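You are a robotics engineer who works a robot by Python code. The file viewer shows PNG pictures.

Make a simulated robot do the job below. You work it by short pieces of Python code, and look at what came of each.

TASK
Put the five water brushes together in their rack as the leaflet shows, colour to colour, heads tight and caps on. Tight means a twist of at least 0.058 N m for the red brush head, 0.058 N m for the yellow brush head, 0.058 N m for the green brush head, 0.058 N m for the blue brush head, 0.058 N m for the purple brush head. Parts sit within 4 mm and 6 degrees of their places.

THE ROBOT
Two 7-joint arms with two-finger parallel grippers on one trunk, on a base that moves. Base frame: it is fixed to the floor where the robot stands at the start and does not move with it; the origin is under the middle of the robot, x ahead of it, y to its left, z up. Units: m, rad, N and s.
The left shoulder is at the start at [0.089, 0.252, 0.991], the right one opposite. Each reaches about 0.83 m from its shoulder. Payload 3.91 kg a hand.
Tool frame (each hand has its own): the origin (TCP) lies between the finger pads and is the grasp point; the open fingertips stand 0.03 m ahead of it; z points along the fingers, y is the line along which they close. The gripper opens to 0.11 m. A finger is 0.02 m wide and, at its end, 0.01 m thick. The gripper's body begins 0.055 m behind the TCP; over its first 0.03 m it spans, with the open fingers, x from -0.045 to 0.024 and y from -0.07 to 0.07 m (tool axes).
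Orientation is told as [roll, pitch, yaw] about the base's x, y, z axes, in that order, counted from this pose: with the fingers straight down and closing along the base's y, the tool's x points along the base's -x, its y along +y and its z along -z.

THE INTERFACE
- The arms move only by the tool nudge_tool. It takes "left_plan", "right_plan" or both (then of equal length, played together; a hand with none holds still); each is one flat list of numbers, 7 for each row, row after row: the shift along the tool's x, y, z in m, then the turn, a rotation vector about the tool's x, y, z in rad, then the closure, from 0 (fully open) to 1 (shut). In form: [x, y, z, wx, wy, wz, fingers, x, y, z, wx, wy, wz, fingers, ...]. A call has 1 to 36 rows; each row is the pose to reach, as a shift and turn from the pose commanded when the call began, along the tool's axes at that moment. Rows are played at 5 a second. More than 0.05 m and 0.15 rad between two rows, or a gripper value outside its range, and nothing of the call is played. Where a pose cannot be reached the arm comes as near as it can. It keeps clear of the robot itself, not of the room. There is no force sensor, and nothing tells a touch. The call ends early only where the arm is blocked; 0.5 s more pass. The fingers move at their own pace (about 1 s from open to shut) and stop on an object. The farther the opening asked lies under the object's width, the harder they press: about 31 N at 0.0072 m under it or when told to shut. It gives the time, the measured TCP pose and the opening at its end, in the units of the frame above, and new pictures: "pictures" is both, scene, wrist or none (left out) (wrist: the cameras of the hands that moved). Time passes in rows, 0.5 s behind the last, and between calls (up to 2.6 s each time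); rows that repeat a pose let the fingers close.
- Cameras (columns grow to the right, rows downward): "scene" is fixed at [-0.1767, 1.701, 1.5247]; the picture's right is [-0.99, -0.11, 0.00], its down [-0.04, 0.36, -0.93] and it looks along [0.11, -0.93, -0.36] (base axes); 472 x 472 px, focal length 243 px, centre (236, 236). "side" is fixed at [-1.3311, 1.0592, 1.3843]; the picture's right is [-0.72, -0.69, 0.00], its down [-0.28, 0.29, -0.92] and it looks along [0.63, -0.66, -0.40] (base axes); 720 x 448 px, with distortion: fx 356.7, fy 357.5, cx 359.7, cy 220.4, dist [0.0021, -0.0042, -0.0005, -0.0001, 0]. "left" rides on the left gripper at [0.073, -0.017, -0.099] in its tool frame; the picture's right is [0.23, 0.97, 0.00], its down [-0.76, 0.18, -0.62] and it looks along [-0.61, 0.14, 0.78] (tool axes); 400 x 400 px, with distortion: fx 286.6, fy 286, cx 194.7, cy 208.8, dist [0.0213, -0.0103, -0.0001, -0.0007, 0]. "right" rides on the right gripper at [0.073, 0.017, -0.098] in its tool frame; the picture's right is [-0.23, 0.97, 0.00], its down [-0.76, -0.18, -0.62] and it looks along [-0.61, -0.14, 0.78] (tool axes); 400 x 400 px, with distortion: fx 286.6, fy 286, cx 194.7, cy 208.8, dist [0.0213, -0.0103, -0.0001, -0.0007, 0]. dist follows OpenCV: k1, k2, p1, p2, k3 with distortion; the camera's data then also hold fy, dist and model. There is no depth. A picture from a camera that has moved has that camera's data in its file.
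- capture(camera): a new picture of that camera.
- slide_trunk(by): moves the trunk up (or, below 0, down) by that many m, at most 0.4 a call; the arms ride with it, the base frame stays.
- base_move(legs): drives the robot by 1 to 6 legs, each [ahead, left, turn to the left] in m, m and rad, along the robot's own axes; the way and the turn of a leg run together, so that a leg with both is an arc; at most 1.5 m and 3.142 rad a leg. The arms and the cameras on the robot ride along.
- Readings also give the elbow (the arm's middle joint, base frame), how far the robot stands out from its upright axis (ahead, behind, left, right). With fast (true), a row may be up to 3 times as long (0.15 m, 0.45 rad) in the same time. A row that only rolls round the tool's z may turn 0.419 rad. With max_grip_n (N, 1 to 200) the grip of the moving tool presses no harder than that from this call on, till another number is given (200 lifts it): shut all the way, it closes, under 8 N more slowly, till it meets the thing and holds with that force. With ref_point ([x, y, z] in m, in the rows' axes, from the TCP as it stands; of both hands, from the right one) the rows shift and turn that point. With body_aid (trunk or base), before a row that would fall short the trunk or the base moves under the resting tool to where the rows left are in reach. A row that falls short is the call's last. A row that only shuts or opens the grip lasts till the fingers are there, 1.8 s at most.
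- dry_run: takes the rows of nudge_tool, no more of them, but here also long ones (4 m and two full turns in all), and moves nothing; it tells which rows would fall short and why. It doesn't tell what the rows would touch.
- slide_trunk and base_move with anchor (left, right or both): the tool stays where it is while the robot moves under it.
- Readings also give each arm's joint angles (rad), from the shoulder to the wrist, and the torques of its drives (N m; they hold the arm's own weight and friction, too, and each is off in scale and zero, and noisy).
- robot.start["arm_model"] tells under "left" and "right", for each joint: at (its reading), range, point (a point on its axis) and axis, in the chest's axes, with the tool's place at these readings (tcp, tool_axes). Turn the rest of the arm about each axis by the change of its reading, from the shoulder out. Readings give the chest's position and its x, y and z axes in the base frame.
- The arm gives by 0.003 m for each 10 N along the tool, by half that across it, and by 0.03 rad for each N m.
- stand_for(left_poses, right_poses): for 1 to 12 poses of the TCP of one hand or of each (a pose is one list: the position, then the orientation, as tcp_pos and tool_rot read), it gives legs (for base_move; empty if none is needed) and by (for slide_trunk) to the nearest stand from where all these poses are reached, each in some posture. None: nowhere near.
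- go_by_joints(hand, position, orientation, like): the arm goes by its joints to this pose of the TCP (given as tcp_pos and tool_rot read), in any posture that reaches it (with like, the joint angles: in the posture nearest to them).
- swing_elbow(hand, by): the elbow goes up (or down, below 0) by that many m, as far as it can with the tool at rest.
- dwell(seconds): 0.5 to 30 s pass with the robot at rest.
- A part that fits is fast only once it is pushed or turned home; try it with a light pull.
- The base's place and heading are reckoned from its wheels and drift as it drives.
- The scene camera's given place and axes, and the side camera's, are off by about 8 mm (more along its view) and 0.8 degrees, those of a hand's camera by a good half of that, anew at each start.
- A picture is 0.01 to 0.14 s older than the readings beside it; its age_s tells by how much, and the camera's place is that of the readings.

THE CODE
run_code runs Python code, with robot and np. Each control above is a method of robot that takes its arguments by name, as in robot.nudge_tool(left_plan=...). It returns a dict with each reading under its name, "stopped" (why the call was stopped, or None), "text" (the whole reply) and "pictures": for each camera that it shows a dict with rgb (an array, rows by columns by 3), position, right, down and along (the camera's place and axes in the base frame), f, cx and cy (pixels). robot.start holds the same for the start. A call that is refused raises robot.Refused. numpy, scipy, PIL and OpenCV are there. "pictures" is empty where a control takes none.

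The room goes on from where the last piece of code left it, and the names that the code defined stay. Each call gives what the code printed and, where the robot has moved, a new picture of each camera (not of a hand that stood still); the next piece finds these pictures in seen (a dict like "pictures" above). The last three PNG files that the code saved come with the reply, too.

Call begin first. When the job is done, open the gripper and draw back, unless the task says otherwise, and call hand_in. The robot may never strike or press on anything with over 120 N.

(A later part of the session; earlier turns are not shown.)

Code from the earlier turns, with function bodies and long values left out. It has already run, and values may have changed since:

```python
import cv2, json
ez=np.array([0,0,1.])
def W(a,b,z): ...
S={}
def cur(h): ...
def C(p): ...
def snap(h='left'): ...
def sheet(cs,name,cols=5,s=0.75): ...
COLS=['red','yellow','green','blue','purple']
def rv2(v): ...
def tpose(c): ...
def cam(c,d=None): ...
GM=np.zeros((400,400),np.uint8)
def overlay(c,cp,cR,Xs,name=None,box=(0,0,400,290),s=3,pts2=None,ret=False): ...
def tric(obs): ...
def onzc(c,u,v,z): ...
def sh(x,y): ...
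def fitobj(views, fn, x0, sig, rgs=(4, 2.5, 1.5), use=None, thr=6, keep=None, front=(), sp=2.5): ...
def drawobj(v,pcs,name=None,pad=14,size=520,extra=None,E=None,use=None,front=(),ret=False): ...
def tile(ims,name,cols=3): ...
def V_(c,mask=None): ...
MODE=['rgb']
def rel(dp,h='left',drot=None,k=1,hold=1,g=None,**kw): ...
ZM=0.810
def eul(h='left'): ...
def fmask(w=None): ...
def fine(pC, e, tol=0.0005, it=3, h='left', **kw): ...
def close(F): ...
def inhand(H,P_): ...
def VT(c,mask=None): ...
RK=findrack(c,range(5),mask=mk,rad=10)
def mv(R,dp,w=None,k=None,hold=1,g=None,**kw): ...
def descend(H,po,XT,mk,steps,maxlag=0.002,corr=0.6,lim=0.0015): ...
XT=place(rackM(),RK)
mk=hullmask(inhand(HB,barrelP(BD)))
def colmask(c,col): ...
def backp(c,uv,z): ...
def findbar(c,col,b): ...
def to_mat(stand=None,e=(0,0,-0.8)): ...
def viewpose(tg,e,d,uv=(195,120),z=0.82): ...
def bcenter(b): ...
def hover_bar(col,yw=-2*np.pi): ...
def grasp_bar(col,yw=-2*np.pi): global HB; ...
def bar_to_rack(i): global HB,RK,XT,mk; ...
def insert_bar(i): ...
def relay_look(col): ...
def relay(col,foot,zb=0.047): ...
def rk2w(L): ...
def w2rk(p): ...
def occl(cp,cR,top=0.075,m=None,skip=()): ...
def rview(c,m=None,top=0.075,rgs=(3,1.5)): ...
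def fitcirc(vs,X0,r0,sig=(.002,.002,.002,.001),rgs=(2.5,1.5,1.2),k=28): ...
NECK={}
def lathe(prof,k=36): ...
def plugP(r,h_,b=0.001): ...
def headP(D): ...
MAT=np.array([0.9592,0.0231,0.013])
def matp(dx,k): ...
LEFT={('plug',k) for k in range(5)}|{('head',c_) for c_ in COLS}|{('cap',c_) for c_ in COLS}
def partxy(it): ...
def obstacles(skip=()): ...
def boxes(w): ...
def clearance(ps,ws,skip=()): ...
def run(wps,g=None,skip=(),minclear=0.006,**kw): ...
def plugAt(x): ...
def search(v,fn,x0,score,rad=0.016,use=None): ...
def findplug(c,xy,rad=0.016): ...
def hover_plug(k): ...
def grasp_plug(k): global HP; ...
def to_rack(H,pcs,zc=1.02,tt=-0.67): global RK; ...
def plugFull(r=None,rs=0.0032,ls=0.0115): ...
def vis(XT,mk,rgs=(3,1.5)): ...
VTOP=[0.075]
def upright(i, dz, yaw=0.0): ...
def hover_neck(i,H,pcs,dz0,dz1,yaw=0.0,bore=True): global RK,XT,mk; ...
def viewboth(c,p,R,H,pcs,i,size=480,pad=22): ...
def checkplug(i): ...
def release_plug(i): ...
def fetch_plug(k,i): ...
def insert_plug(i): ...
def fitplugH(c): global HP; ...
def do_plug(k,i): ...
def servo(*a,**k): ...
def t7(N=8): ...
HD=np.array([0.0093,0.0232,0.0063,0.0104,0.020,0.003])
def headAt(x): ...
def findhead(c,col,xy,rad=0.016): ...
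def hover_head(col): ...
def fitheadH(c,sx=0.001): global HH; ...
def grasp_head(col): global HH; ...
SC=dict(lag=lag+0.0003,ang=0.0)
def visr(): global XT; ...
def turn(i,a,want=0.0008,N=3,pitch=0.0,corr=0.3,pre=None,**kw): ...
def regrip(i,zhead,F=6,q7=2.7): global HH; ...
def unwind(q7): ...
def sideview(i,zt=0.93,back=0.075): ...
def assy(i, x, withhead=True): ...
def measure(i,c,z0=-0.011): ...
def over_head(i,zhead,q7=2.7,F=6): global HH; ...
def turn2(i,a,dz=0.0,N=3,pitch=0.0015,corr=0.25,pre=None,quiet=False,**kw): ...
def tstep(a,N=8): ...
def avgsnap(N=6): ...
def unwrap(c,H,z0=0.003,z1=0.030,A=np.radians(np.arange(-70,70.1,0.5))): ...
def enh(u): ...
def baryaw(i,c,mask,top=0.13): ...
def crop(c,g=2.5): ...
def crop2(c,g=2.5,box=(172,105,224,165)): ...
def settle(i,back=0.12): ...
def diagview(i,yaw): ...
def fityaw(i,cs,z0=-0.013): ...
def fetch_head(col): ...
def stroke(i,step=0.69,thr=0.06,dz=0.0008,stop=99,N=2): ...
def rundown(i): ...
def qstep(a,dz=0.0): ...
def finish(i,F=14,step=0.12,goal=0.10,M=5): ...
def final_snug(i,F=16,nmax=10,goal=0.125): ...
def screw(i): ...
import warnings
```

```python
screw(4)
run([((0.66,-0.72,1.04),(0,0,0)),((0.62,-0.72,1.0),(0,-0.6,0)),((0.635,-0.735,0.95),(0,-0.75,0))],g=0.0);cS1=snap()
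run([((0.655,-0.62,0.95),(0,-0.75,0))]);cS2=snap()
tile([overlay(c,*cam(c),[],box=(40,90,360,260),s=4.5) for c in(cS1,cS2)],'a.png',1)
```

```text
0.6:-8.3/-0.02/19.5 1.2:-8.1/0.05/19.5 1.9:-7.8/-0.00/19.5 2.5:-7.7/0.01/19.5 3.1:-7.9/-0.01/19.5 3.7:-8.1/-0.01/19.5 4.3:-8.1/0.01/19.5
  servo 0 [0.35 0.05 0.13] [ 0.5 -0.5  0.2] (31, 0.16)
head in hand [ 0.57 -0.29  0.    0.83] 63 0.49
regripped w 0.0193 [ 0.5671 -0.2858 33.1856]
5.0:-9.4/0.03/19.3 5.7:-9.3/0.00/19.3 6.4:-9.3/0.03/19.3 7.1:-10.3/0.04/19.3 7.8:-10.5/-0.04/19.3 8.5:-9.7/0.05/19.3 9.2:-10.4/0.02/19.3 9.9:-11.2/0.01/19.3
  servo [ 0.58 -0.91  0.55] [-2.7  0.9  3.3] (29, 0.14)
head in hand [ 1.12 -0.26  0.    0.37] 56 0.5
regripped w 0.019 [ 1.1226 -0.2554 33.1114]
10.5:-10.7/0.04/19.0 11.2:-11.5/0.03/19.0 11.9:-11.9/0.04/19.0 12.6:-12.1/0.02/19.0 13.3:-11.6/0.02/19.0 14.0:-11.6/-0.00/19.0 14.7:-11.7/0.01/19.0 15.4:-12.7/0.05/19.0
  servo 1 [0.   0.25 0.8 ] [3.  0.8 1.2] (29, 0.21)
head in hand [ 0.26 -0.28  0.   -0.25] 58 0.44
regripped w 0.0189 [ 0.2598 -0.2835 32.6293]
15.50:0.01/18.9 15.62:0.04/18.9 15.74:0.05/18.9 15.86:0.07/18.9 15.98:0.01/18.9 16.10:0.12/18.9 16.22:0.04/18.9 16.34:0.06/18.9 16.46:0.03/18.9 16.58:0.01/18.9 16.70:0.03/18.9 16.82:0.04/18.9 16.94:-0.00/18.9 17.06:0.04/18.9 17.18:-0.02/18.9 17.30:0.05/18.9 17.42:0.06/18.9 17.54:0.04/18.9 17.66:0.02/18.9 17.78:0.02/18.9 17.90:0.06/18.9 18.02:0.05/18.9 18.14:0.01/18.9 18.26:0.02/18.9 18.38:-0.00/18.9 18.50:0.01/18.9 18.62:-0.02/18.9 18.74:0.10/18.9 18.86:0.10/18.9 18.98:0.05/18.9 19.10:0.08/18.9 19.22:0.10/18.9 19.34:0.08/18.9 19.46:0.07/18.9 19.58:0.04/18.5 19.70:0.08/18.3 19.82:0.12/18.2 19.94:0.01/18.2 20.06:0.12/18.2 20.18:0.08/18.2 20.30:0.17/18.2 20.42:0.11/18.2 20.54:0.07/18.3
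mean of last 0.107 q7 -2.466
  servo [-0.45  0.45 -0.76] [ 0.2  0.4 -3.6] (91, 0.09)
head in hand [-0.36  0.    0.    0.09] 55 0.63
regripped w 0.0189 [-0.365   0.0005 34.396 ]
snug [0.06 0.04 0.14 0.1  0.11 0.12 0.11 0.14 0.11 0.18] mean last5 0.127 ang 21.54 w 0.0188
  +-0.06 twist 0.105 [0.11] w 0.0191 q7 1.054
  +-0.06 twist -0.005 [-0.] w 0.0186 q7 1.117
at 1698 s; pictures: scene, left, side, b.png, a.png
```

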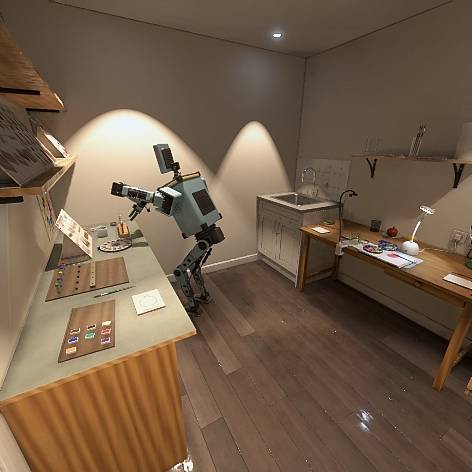

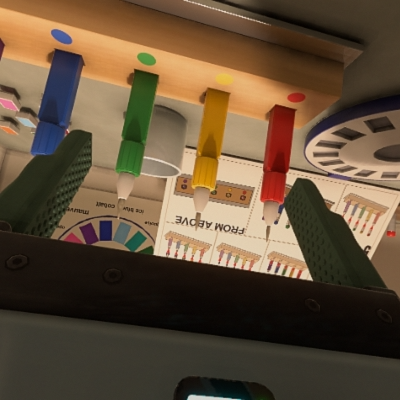

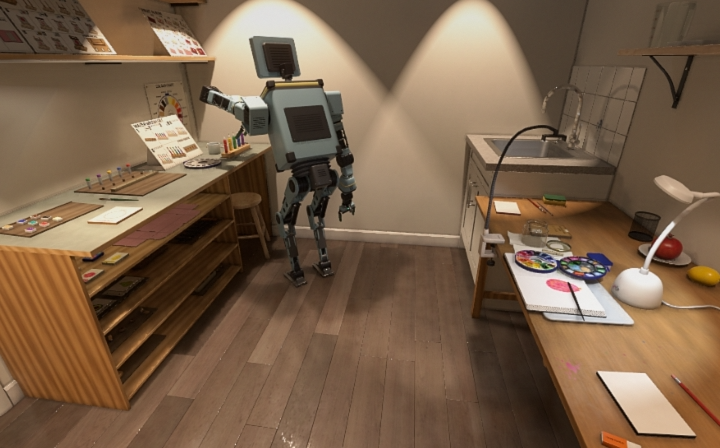

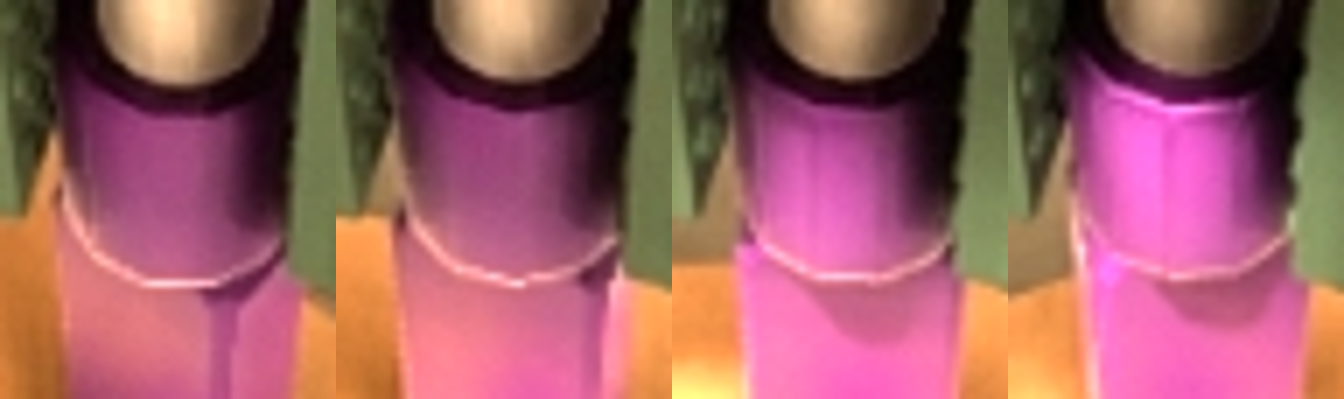

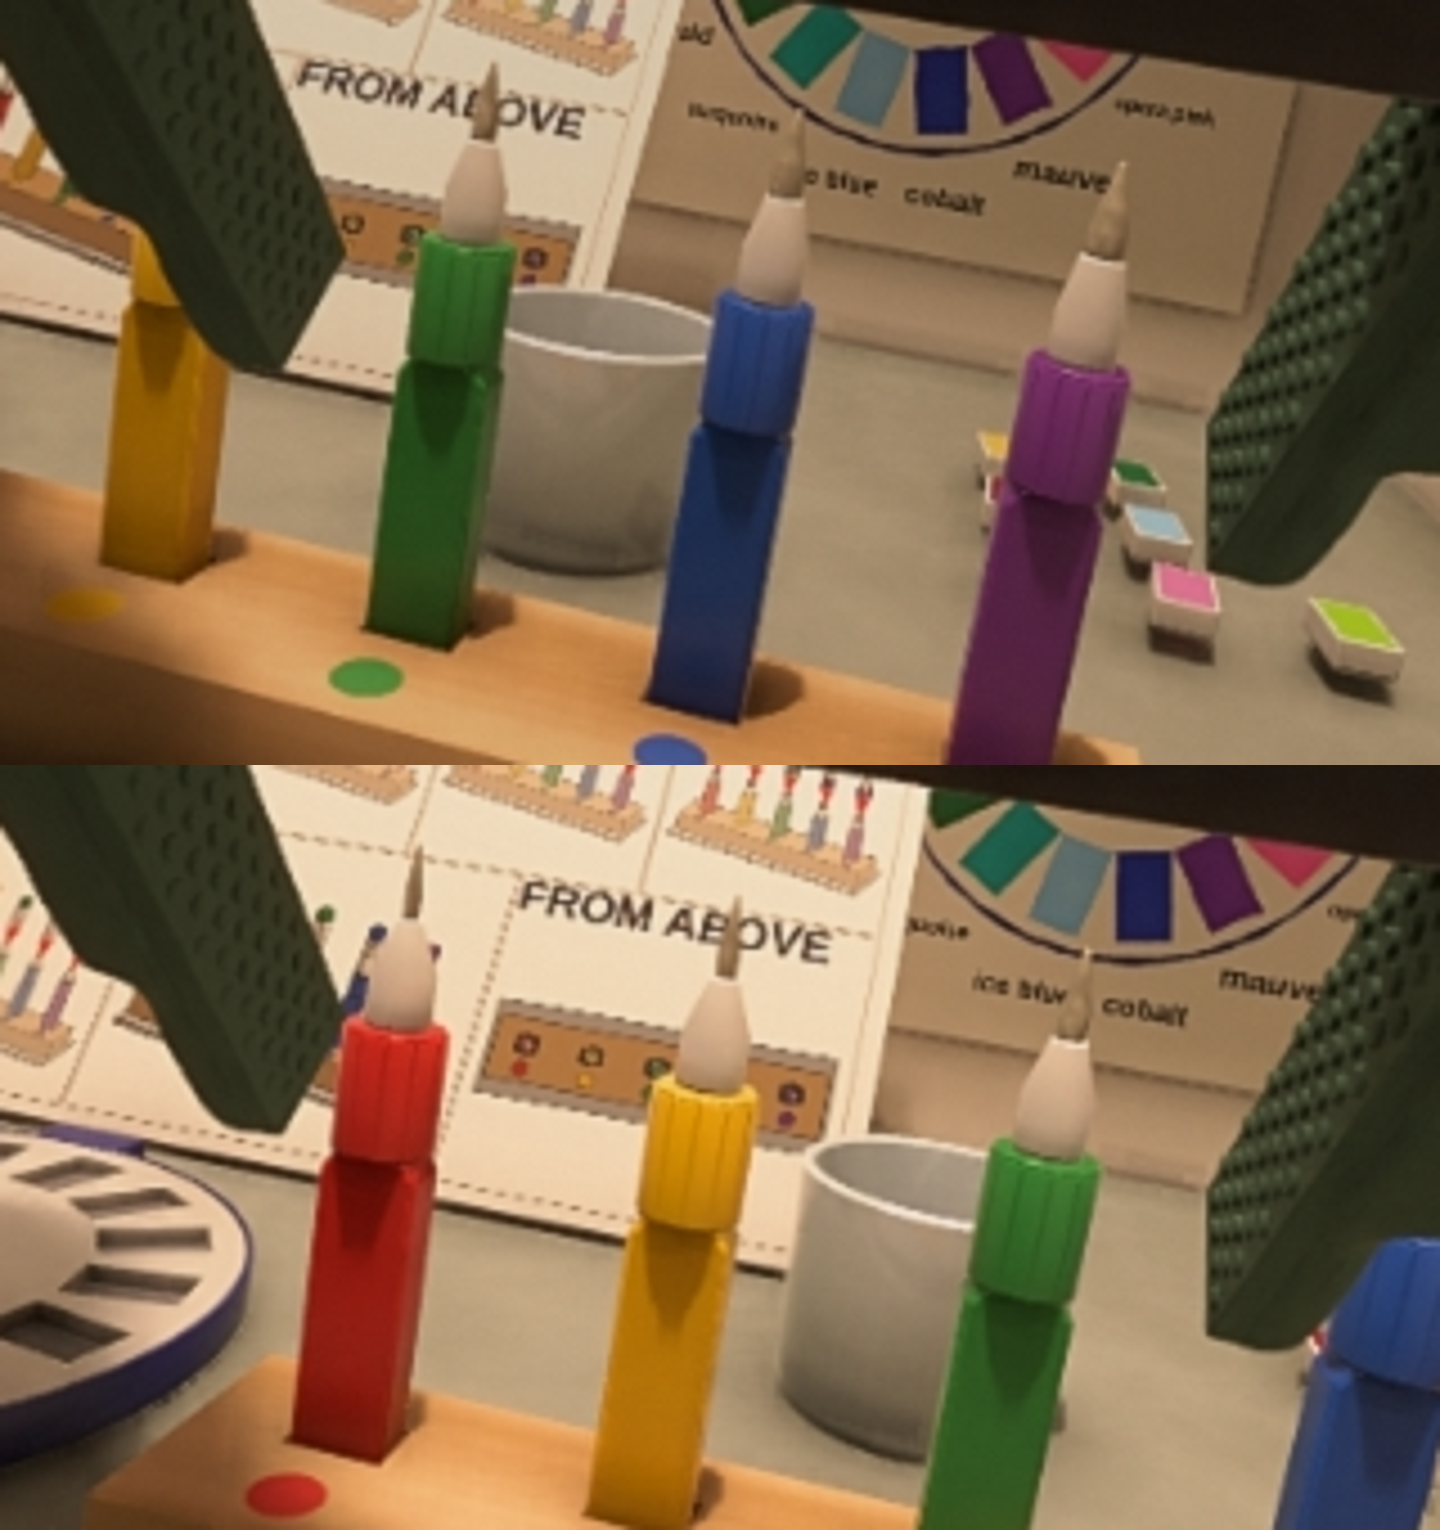

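```python
VTOP[0]=0.12
run([((0.64,-0.62,1.04),(0,-0.3,0)),((0.70,-0.62,1.04),(0,0,0))])
def survey(top=0.12,zt=0.93,d=0.205):
    cs=[]
    for e,tt in[((0,0,0),0.06),((0,0,0),-0.06),((0,0,-np.pi),-0.06),((0,0,-np.pi),0.06)]:
        pv,_=viewpose((RK[0],RK[1]+tt),e,d,(195,140),z=zt);run([(pv,None),(None,e)]);cs.append(snap())
    run([(None,(0,0,0))]);return cs
cs=survey();vs=[rview(c,None,0.12) for c in cs];print([c['vq'] for c in cs]);HAX={};ims=[]
for i in range(5):
    MODE[0]='rgb';fn=lambda x:[V+rk2w([x[0],(2-i)*0.06+x[1],0.0723+x[2]]) for V in headP(np.r_[x[3],HD[1:]])]
    x,inf=fitobj(vs,fn,[0,0,-0.013,0.0095],[.001,.001,.001,.0002],rgs=(3,2,1.3),sp=1.5,keep=lambda X,x:X[:,2]<RK[2]+0.0723+0.021)
    print(COLS[i],np.round(x*1000,2),inf['n'],inf['med']);HAX[i]=x
    ims.append(drawobj(vs[0 if i<3 else 1],fn(x),size=300,pad=10))
tile(ims,'b.png',5)
to_mat(stand=(0.32,0.03,-0.79),e=(0,0,0));CV=[]
for e,tg,d in[((0,0,0),(1.105,0.025),0.22),((0,-0.35,0),(1.105,0.025),0.22),((0,0,-1.57),(1.105,0.025),0.22)]:
    pv,_=viewpose(tg,e,d,(195,150),z=0.84);print(pv)
    if e[2]!=0: pv[0]=min(pv[0],1.085)
    run([(pv,e)],g=0.0);CV.append(snap())
sheet(CV,'a.png',2,2)
```

```text
[(102, 0.08), (122, 0.08), (54, 0.17), (58, 0.13)]
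red [  0.5   -0.02 -13.66   9.52] 136 0.32
yellow [ -0.24   0.44 -14.18   9.65] 206 0.37
green [  0.32   0.08 -12.95   9.37] 206 0.43
blue [ -0.09  -0.62 -13.17   9.52] 213 0.25
purple [  0.16   0.02 -13.83   9.47] 136 0.29
base [ 0.3119  0.032  -0.818 ] 
[1.0802 0.0197 0.9385]
[1.0479 0.0197 0.924 ]
[1.0996 0.0498 0.9385]
at 1723 s; pictures: scene, right, left, side, b.png, a.png
```

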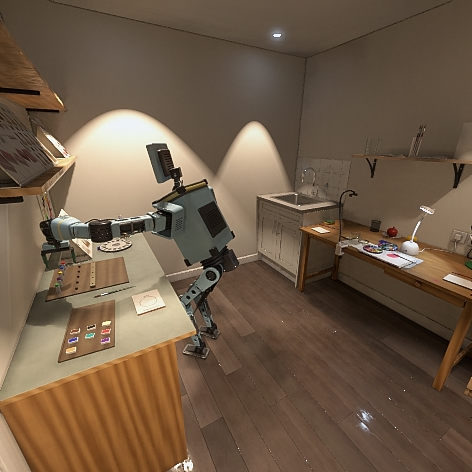

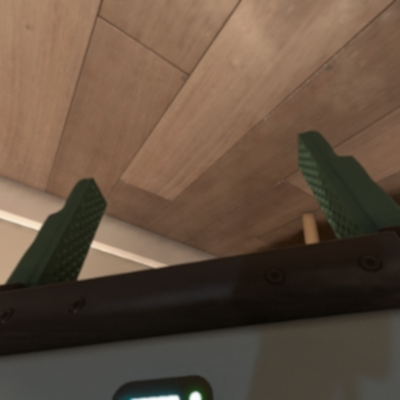

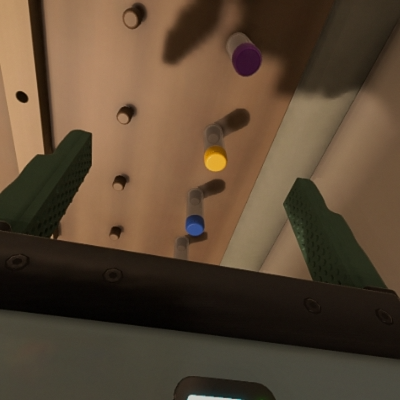

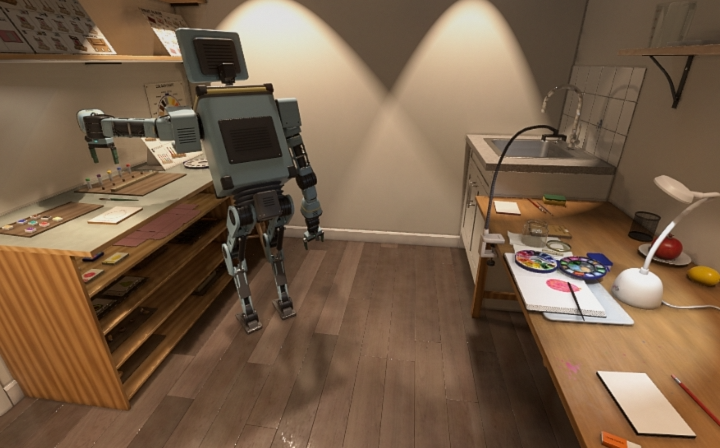

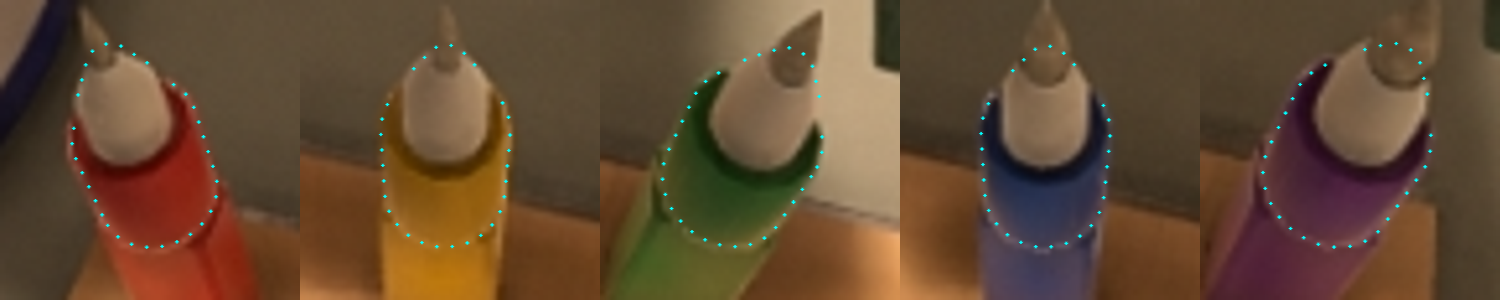

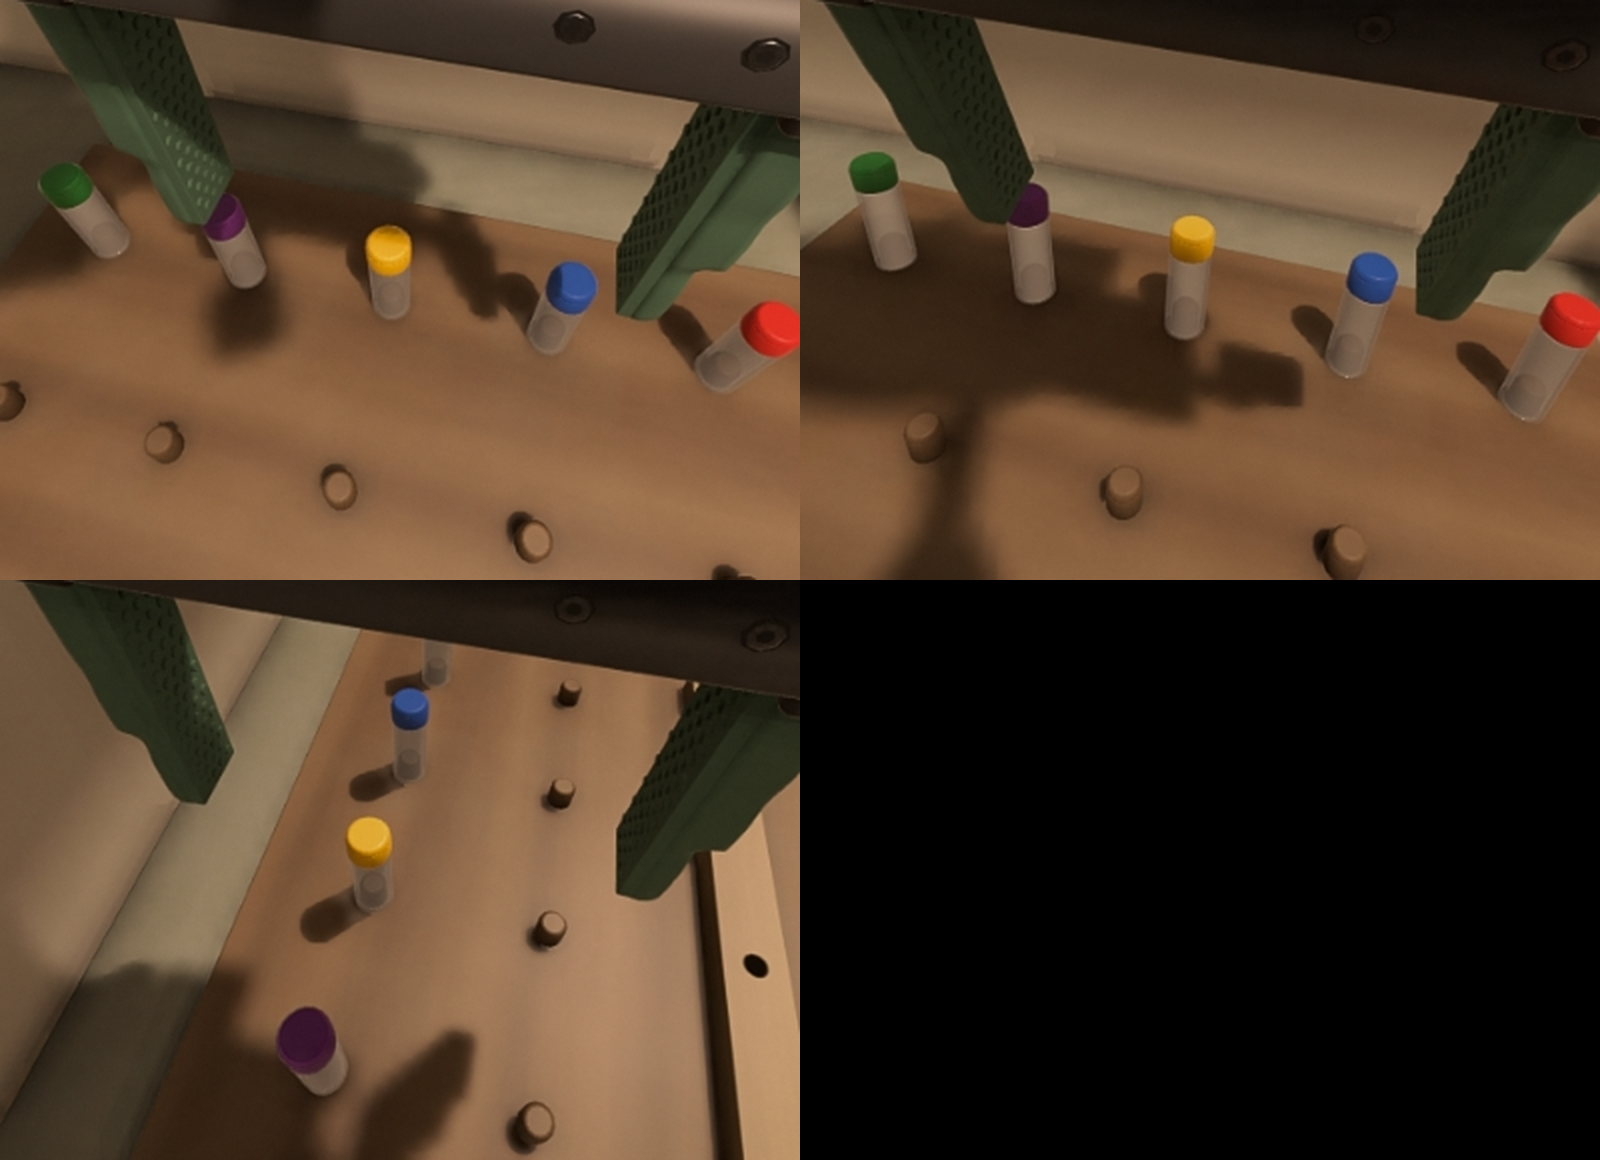

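```python
MV=CV
print('wall',C(onzc(*sh(140,870),0.805)),C(onzc(*sh(282,618),0.805)),C(onzc(*sh(480,146),0.805)))
CD=np.array([0.0078,0.051,0.0084,0.011])  # tube r, height, top r, top height
def capP(D): return [lathe([(D[2]-0.0005,D[1]-D[3]),(D[2],D[1]-D[3]+0.0005),(D[2],D[1]-0.0015),(D[2]-0.0004,D[1]-0.0005),(D[2]-0.0015,D[1])]),lathe([(D[0],0),(D[0],D[1]-D[3])])]
vs=[V_(c,GM) for c in CV];ims=[]
for col,pts in[('yellow',[(389,243),(1193,228),(369,835)]),('blue',[(574,283),(1374,267),(410,702)])]:
    p,e=tric([sh(*q) for q in pts]);p=C(p);print(p,e);MODE[0]='rgb'
    fn=lambda x:[V+W(x[0],x[1],x[2]) for V in capP(x[3:])]
    x,inf=fitobj(vs,fn,np.r_[p[0],p[1],ZM,CD],[.002,.002,.0005,.0007,.002,.0007,.002],rgs=(3,2,1.3),sp=1.5,front=[0],thr=4);print(col,np.round(x*1000,2),inf['n'],inf['med'])
    ims+=[drawobj(v,fn(x),size=420,pad=8,front=[0]) for v in vs]
    if col=='yellow': MAT[:2]+=x[:2]-partxy(('cap','yellow'))
tile(ims,'a.png',3);print(MAT)
```

```text
wall [1.2113 0.0433 0.805 ] [ 1.2138 -0.1379  0.805 ] [1.2073 0.0082 0.805 ]
[1.104  0.032  0.8618] [0.5, 0.4, 0.2]
yellow [1104.08   32.13  809.85    8.24   51.72    8.41    9.41] 297 0.25
[ 1.1044 -0.0357  0.861 ] [0.2, 0.4, 0.3]
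blue [1104.97  -35.92  809.92    8.42   51.31    8.25   10.91] 302 0.28
[0.9551 0.0302 0.013 ]
at 1723 s; pictures: a.png
```

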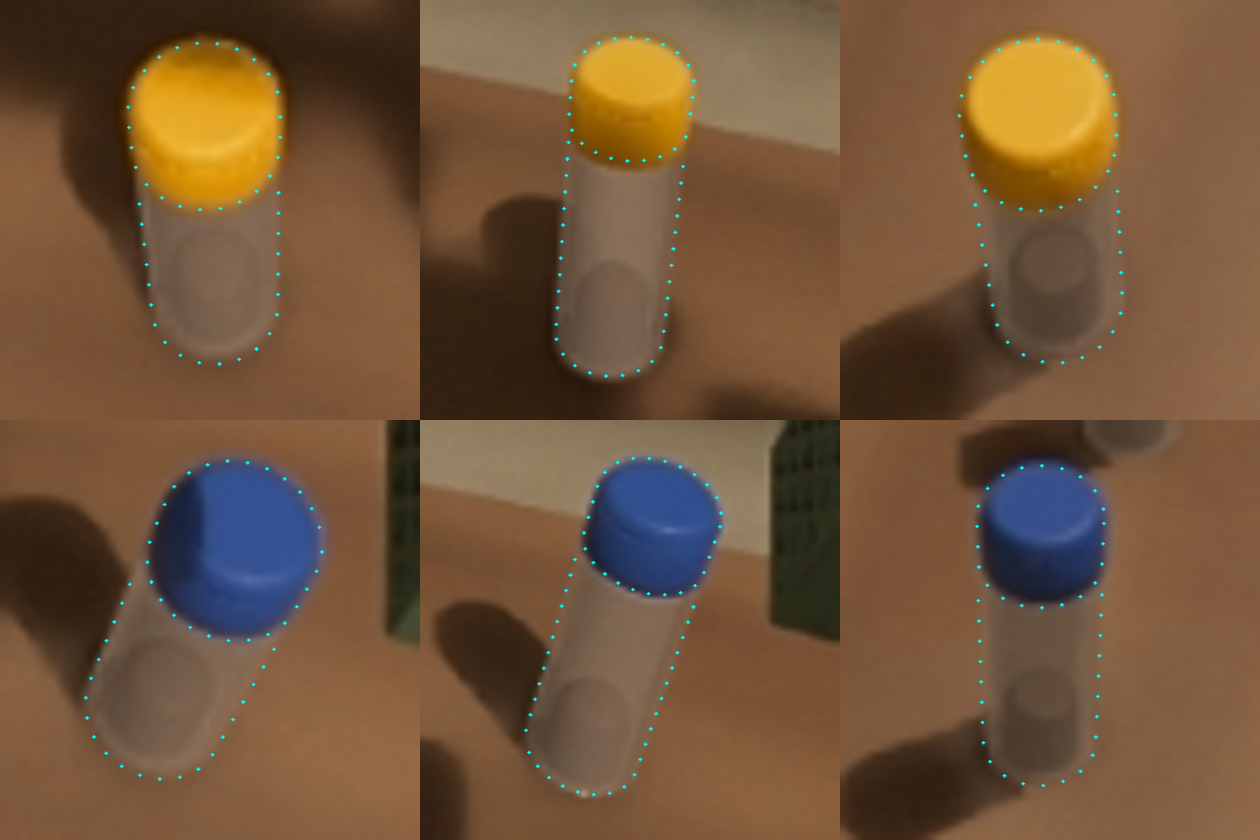

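```python
CD=np.array([0.0083,0.0515,0.0083,0.0105]);ZCG=0.8655
def capAt(x): D=CD.copy();D[0]=D[2]=x[3];return [V+W(x[0],x[1],x[2]) for V in capP(D)]
def findcap(c,col,xy,rad=0.016):
    v=V_(c,fmask());x0=np.r_[xy,ZM,CD[0]];sc_=None
    if rad: x0,sc_=search(v,lambda x:capAt(x)[:1],x0,colmask(c,col),rad,use=[0])
    MODE[0]='rgb';x,inf=fitobj([v],capAt,x0,[.002,.002,0,.0002],rgs=(3,2,1.3),sp=1.5,thr=4,front=[0])
    print('cap',np.round(x*1000,2),sc_,inf['n'],inf['med']);return x[:2],drawobj(v,capAt(x),size=400,pad=14,front=[0])
def fitcapH(c,sx=0.001,st_=0.004):
    global HC
    MODE[0]='rgb';H0=HC;piv=np.array([0,0,0.04])
    def mk_(x):
        Rr=H0[1]@rv2([0,x[3],0]);return (H0[0]+H0[1]@piv+x[:3]-Rr@piv,Rr)
    fn=lambda x:inhand(mk_(x),capP(CD))
    m=cv2.erode(fmask(),np.ones((3,3),np.uint8))
    x,inf=fitobj([VT(c,m)],fn,np.zeros(4),[sx,0.0002,0,st_],rgs=(3,2,1.2),sp=1.2,thr=4,front=[0])
    print('cap in hand',np.round(x*1000,2),inf['n'],inf['med']);im=drawobj(VT(c),fn(x),size=400,pad=14,front=[0]);HC=mk_(x);return im
def pick_cap(col):
    global HC
    it=('cap',col);xy=partxy(it);p0=C(cur('left')[0]);e=(0,0,0)
    run([((p0[0],p0[1],max(p0[2],0.95)),None),((xy[0]-0.02,xy[1],0.945),(0,0,eul()[2])),(None,e)],g=1-0.06/0.11)
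    xy2,im0=findcap(snap(),col,xy);MAT[:2]+=xy2-xy
    run([((xy2[0],xy2[1],0.915),e)],g=1-0.036/0.11)
    run([((xy2[0],xy2[1],ZCG+0.02),e,0.012)],skip=[it])
    c=fine(np.r_[xy2,ZCG+0.02],e,0.0008,1);xy,im1=findcap(c,col,xy2,0.003);MAT[:2]+=xy-xy2
    p=np.r_[xy,ZCG];fine(p+[0,0,0.005],e,0.0008,1);c0=fine(p,e,0.0006,2)
    xy0,im0=findcap(c0,col,xy,0);tp,tR=tpose(c0);o=tR.T@(W(*xy0,ZM)-tp);print('before',o*1000)
    if np.linalg.norm(o[:2])>0.0006: mv(tR,tR@np.r_[o[:2]*0.7,0]);o[:2]*=0.3
    w=close(18);c1=snap();tp,tR=tpose(c1);z1=tp[2]-ZM;print('w',w,'z',z1*1000)
    up_=tR.T@ez;up_[1]=0;up_/=np.linalg.norm(up_);yb=np.array([0,-1.,0])
    HC=(np.array([o[0],0,(o[2]+z1)/2]),np.stack([np.cross(yb,up_),yb,up_],1))
    assert 0.014<w<0.018,w
    im1=fitcapH(c1,st_=0.002)
    rel([0,0,0.016],k=5);rel([0,0,0.07],k=4);c2=snap();LEFT.discard(it);print('w',S['left_grip_width'],HC[0]*1000)
    return [im0,im1,drawobj(VT(c2),inhand(HC,capP(CD)),size=400,pad=14,front=[0])]
tile(pick_cap('yellow'),'a.png')
```

```text
cap [1105.46   32.23  810.      8.31] 0.69 90 0.21
cap [1104.53   32.04  810.      8.3 ] 0.67 126 0.19
cap [1104.26   30.87  810.      8.44] None 145 0.14
before [ 0.045   0.9254 55.4343]
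w 0.0162 z 55.1840518063802
cap in hand [ 0.76  0.1   0.   -0.9 ] 85 0.17
w 0.0162 [ 0.8126  0.1034 55.3094]
at 1739 s; pictures: scene, left, side, a.png
```

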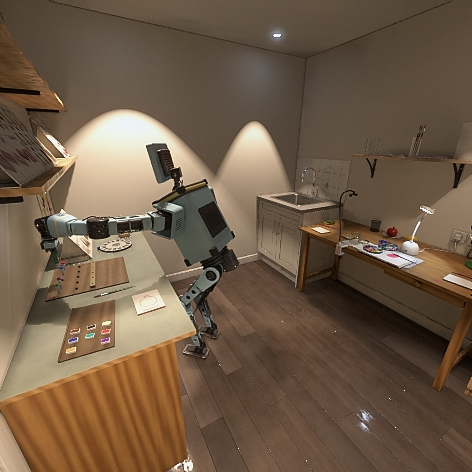

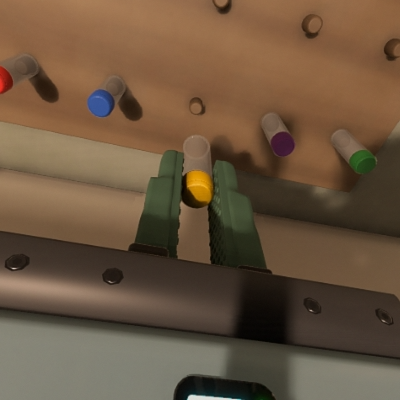

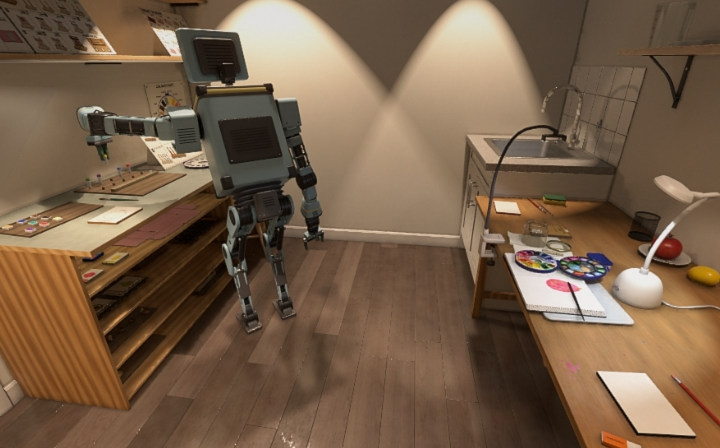

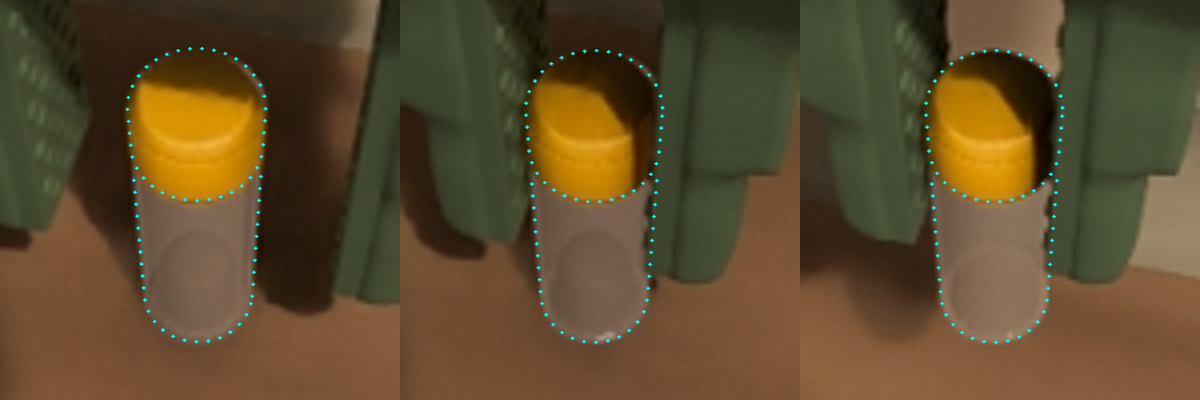

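```python
import inspect
for i in range(5): NECK[i][:2]=[HAX[i][0],(2-i)*0.06+HAX[i][1]]
print(NECK,VTOP)
c=to_rack(HC,capP(CD),zc=1.06)
print(C(cur('left')[0]),eul(),RK)
```

```text
{0: array([0.0005, 0.12  , 0.0723]), 1: array([-0.0002,  0.0604,  0.0723]), 2: array([0.0003, 0.0001, 0.0723]), 3: array([-0.0001, -0.0606,  0.0723]), 4: array([ 0.0002, -0.12  ,  0.0723])} [0.12]
base [ 0.1955 -0.4437 -0.822 ] 
dots ['red', 'green', 'blue', 'purple'] [ 0.7408 -0.6616  0.8396 -0.0121]
rack [ 0.7408 -0.6615  0.8396 -0.0123] 135 0.08
[ 0.7075 -0.6504  1.0583] [ 0.003  0.    -0.007] [ 0.7408 -0.6615  0.8396 -0.0123]
at 1746 s; pictures: scene, right, left, side
```

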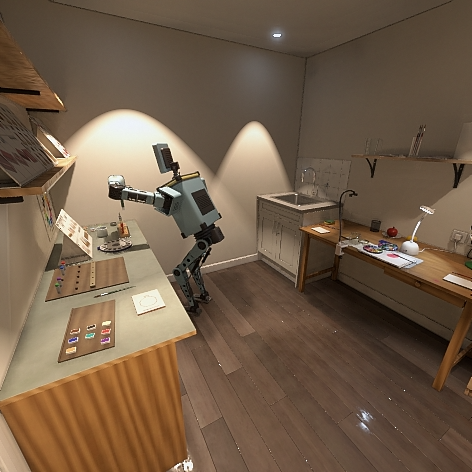

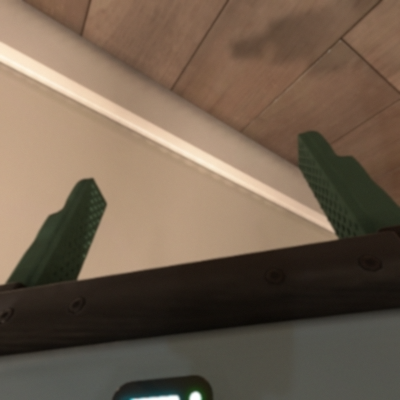

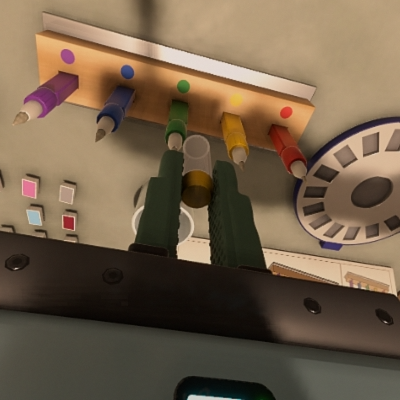

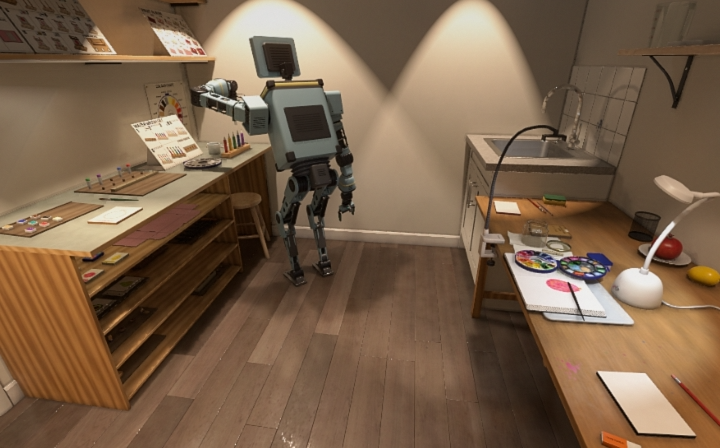

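```python
i=1
hover_neck(i,HC,capP(CD),0.068,0.054,bore=False)
c=snap();im=fitcapH(c);tile([im],'b.png')
print(C(cur('left')[0]),HC[0]*1000)
```

```text
dots ['red', 'green', 'blue'] [ 0.7403 -0.6622  0.8396 -0.0118]
rack [ 0.7405 -0.6621  0.8395 -0.0121] 100 0.08
  servo 1 [-0.48  0.06  0.1 ] [-1.4  4.2  2.5] (96, 0.09)
cap in hand [ 0.08 -0.05  0.   -4.04] 85 0.14
[ 0.7438 -0.6012  1.0216] [ 1.0538  0.0574 55.3098]
at 1749 s; pictures: scene, left, side, a.png, b.png
```

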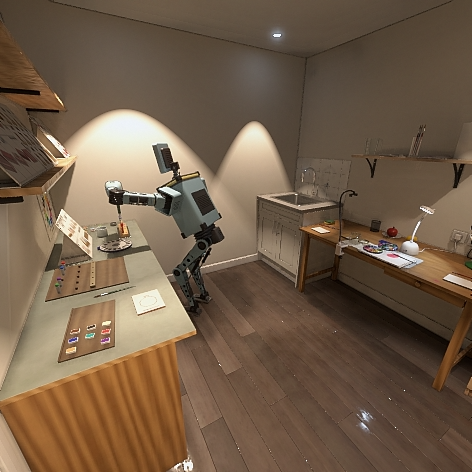

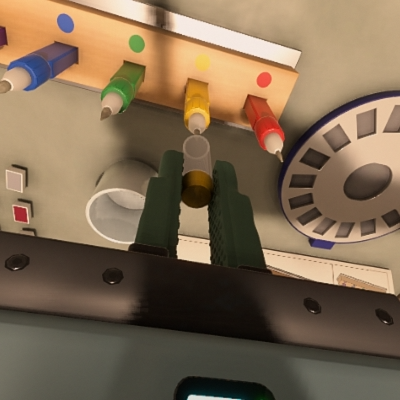

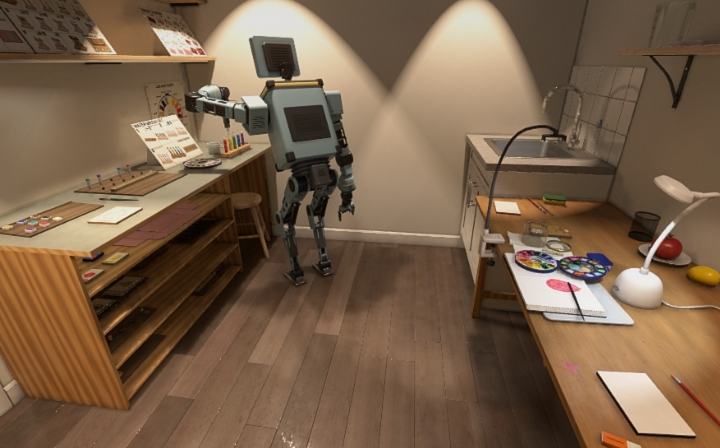

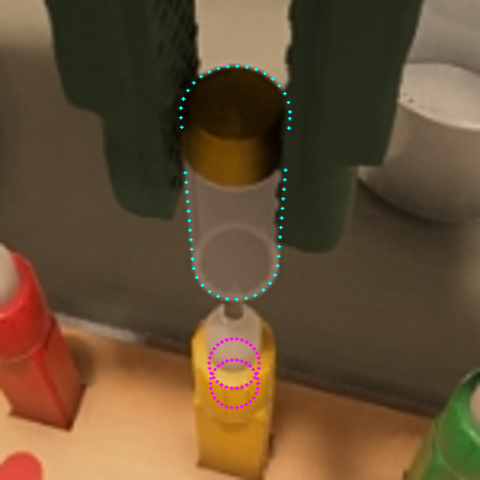

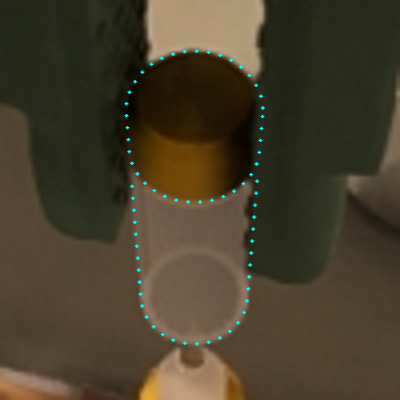

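```python
po,Ro=upright(i,0.0097)
c,p,R,lag=descend(HC,po,XT,mk,[0.007,0.007,0.007],maxlag=0.002)
ims=[viewboth(c,p,R,HC,capP(CD),i)]
c,p,R=servo(HC,*upright(i,0.030),XT,mk,tol=0.00025,gain=0.6,it=6,quiet=True)
ims.append(viewboth(c,p,R,HC,capP(CD),i));tile(ims,'a.png')
```

```text
at [ 0.18 -0.38 37.12] lag -0.1 [14.24 -2.39  7.76 -0.48 -0.06  0.12] (96, 0.09)
  at [-0.33 -0.18 31.04] lag 0.8 [14.33 -1.99  7.69 -1.07 -0.05  0.05] (97, 0.08)
  at [-1.02 -0.1  23.69] lag 0.5 [14.38 -1.52  7.82 -0.1   0.    0.09] (97, 0.1)
  servo 1 [-0.15 -0.47  0.68] [-1.3 -1.1  1.8] (94, 0.12)
at 1752 s; pictures: scene, left, side, a.png
```

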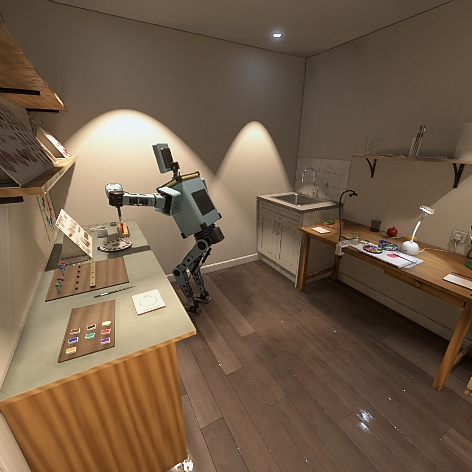

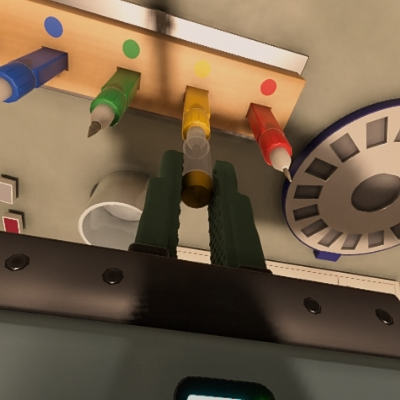

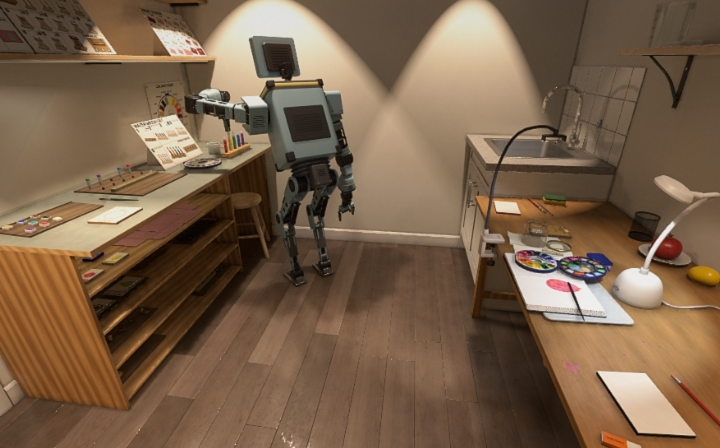

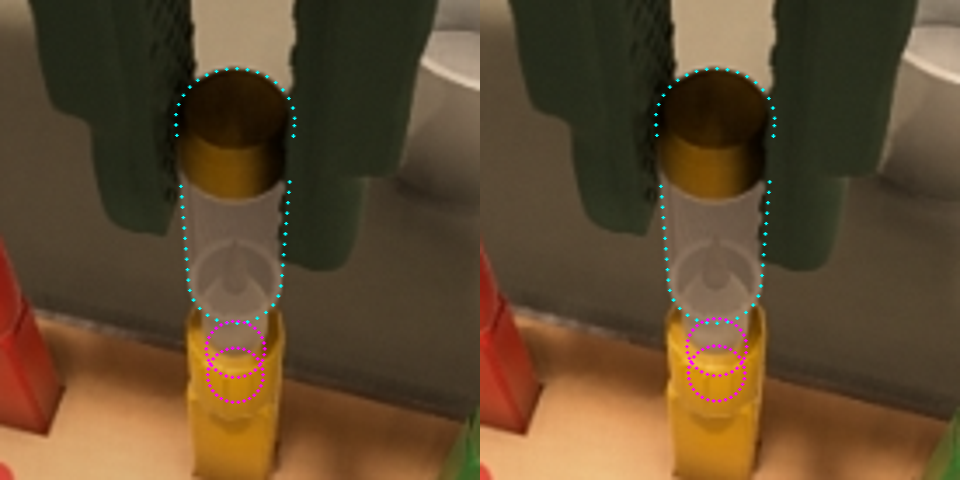

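```python
c,p,R,lag=descend(HC,po,XT,mk,[0.004,0.003,0.003,0.003,0.002,0.002,0.002,0.002],maxlag=0.0025)
ims=[viewboth(c,p,R,HC,capP(CD),i)];tile(ims,'a.png')
```

```text
at [ 0.03  0.29 15.92] lag 0.3 [14.32 -1.61  7.78  0.01 -0.1   0.15] (95, 0.1)
  at [ 0.56 -1.21 12.43] lag -0.2 [14.38 -2.3   8.01 -0.63 -0.1   0.12] (97, 0.1)
  at [0.54 0.26 9.69] lag 0.1 [14.24 -1.57  7.54 -0.66 -0.05  0.1 ] (97, 0.1)
  at [0.66 0.37 6.42] lag -0.2 [14.43 -1.67  7.89  0.35 -0.05  0.16] (96, 0.12)
  at [-0.14  0.12  5.19] lag 0.6 [14.07 -1.39  7.9  -0.16 -0.09  0.14] (97, 0.09)
  at [-0.45 -0.63  2.76] lag 0.2 [13.97 -2.1   7.6  -0.09 -0.12  0.09] (97, 0.11)
  at [-0.29 -0.11  1.58] lag 1.0 [13.18 -2.15  6.63 -0.22 -0.1   0.02] (98, 0.11)
  at [-0.55 -0.45  1.53] lag 2.9 [11.81 -2.3   5.29  0.2  -0.12  0.03] (98, 0.1)
at 1758 s; pictures: scene, left, side, a.png
```

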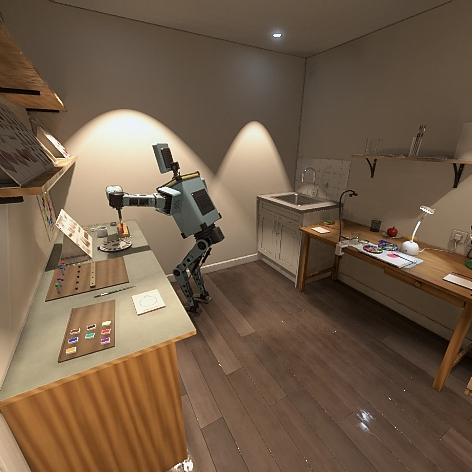

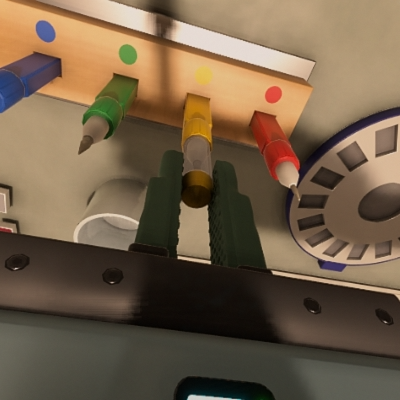

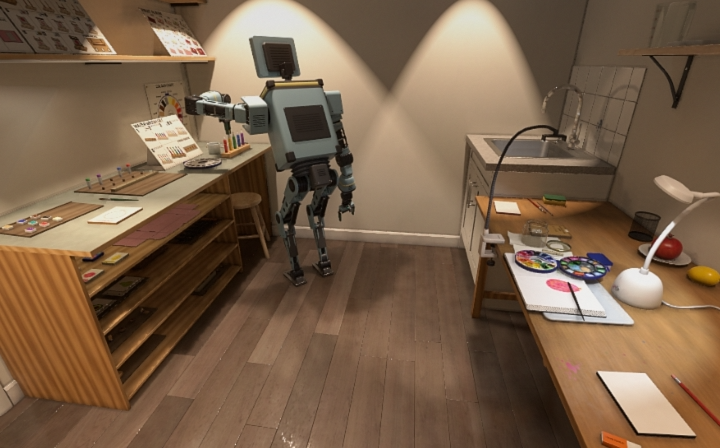

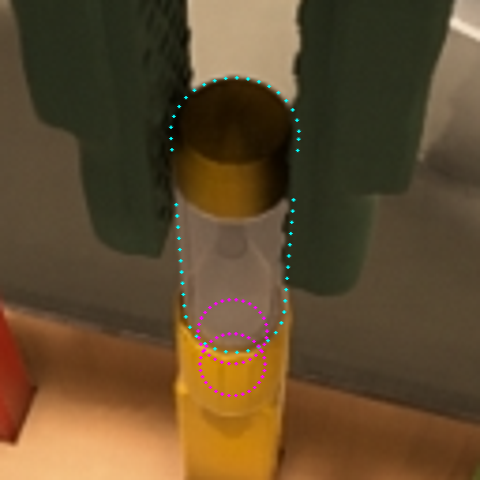

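```python
c,p,R,lag=descend(HC,po,XT,mk,[0.0015,0.0015,0.0015],maxlag=0.0045,corr=0)
ims=[viewboth(c,p,R,HC,capP(CD),i)];tile(ims,'a.png');print(S['left_grip_width'])
```

```text
at [-1.37 -0.46  1.65] lag 1.6 [10.25 -1.6   4.84  0.55  0.2   0.09] (98, 0.09)
  at [-1.14 -0.4   1.51] lag 3.0 [ 9.01 -1.52  3.89  0.65  0.12  0.17] (99, 0.1)
  at [-1.04 -0.4   1.54] lag 4.5 [ 8.2  -1.27  3.21  0.52 -0.04  0.17] (98, 0.1)
0.0162
at 1761 s; pictures: scene, side, a.png
```

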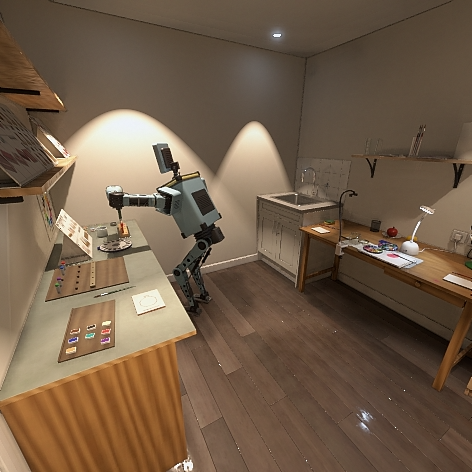

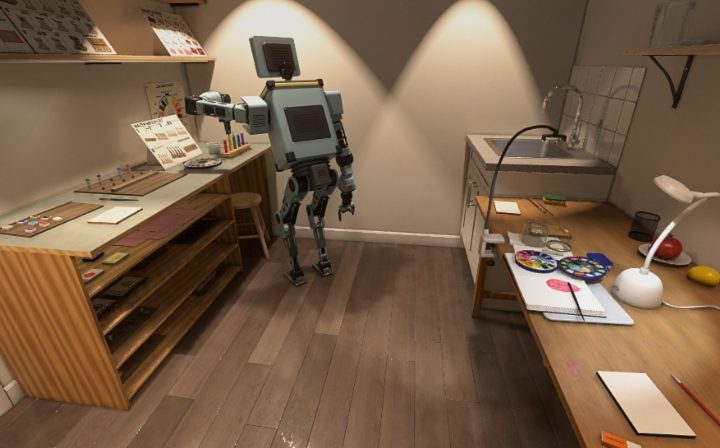

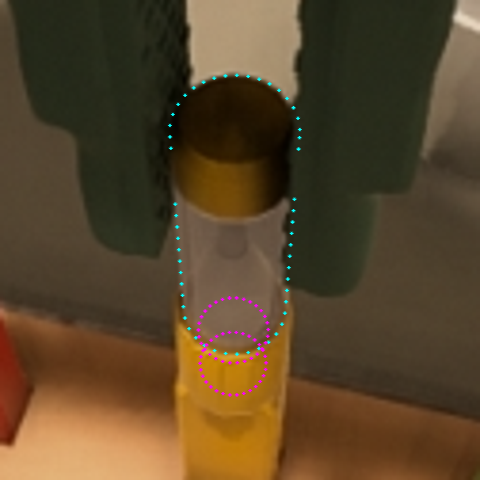

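```python
im0=viewboth(c,p,R,HC,capP(CD),i,pad=40)
c,p,R,lag=descend(HC,po,XT,mk,[-0.004,-0.003],maxlag=0.0045,corr=0)
im1=viewboth(c,p,R,HC,capP(CD),i,pad=40)
c,p,R,lag=descend(HC,po,XT,mk,[-0.003,-0.003,-0.002],maxlag=0.0045,corr=0.5)
ims=[im0,im1,viewboth(c,p,R,HC,capP(CD),i,pad=40)];tile(ims,'a.png');print(S['left_grip_width'])
```

```text
at [-1.06 -0.19  1.82] lag -3.7 [11.61 -2.2   5.64 -0.18 -0.1   0.04] (98, 0.1)
  at [-0.62  0.27  1.85] lag -6.7 [13.61 -0.93  7.61 -0.23 -0.08 -0.09] (98, 0.09)
  at [-0.26  0.11  4.21] lag -0.6 [14.77 -1.22  7.67  0.19 -0.12  0.05] (97, 0.1)
  at [ 0.62 -0.11  7.37] lag -0.5 [14.8  -2.27  7.64  0.07 -0.13  0.03] (96, 0.08)
  at [-0.42  0.14  9.53] lag -0.3 [14.69 -1.48  7.95 -0.12 -0.13  0.04] (94, 0.1)
0.0162
at 1765 s; pictures: scene, left, side, a.png
```

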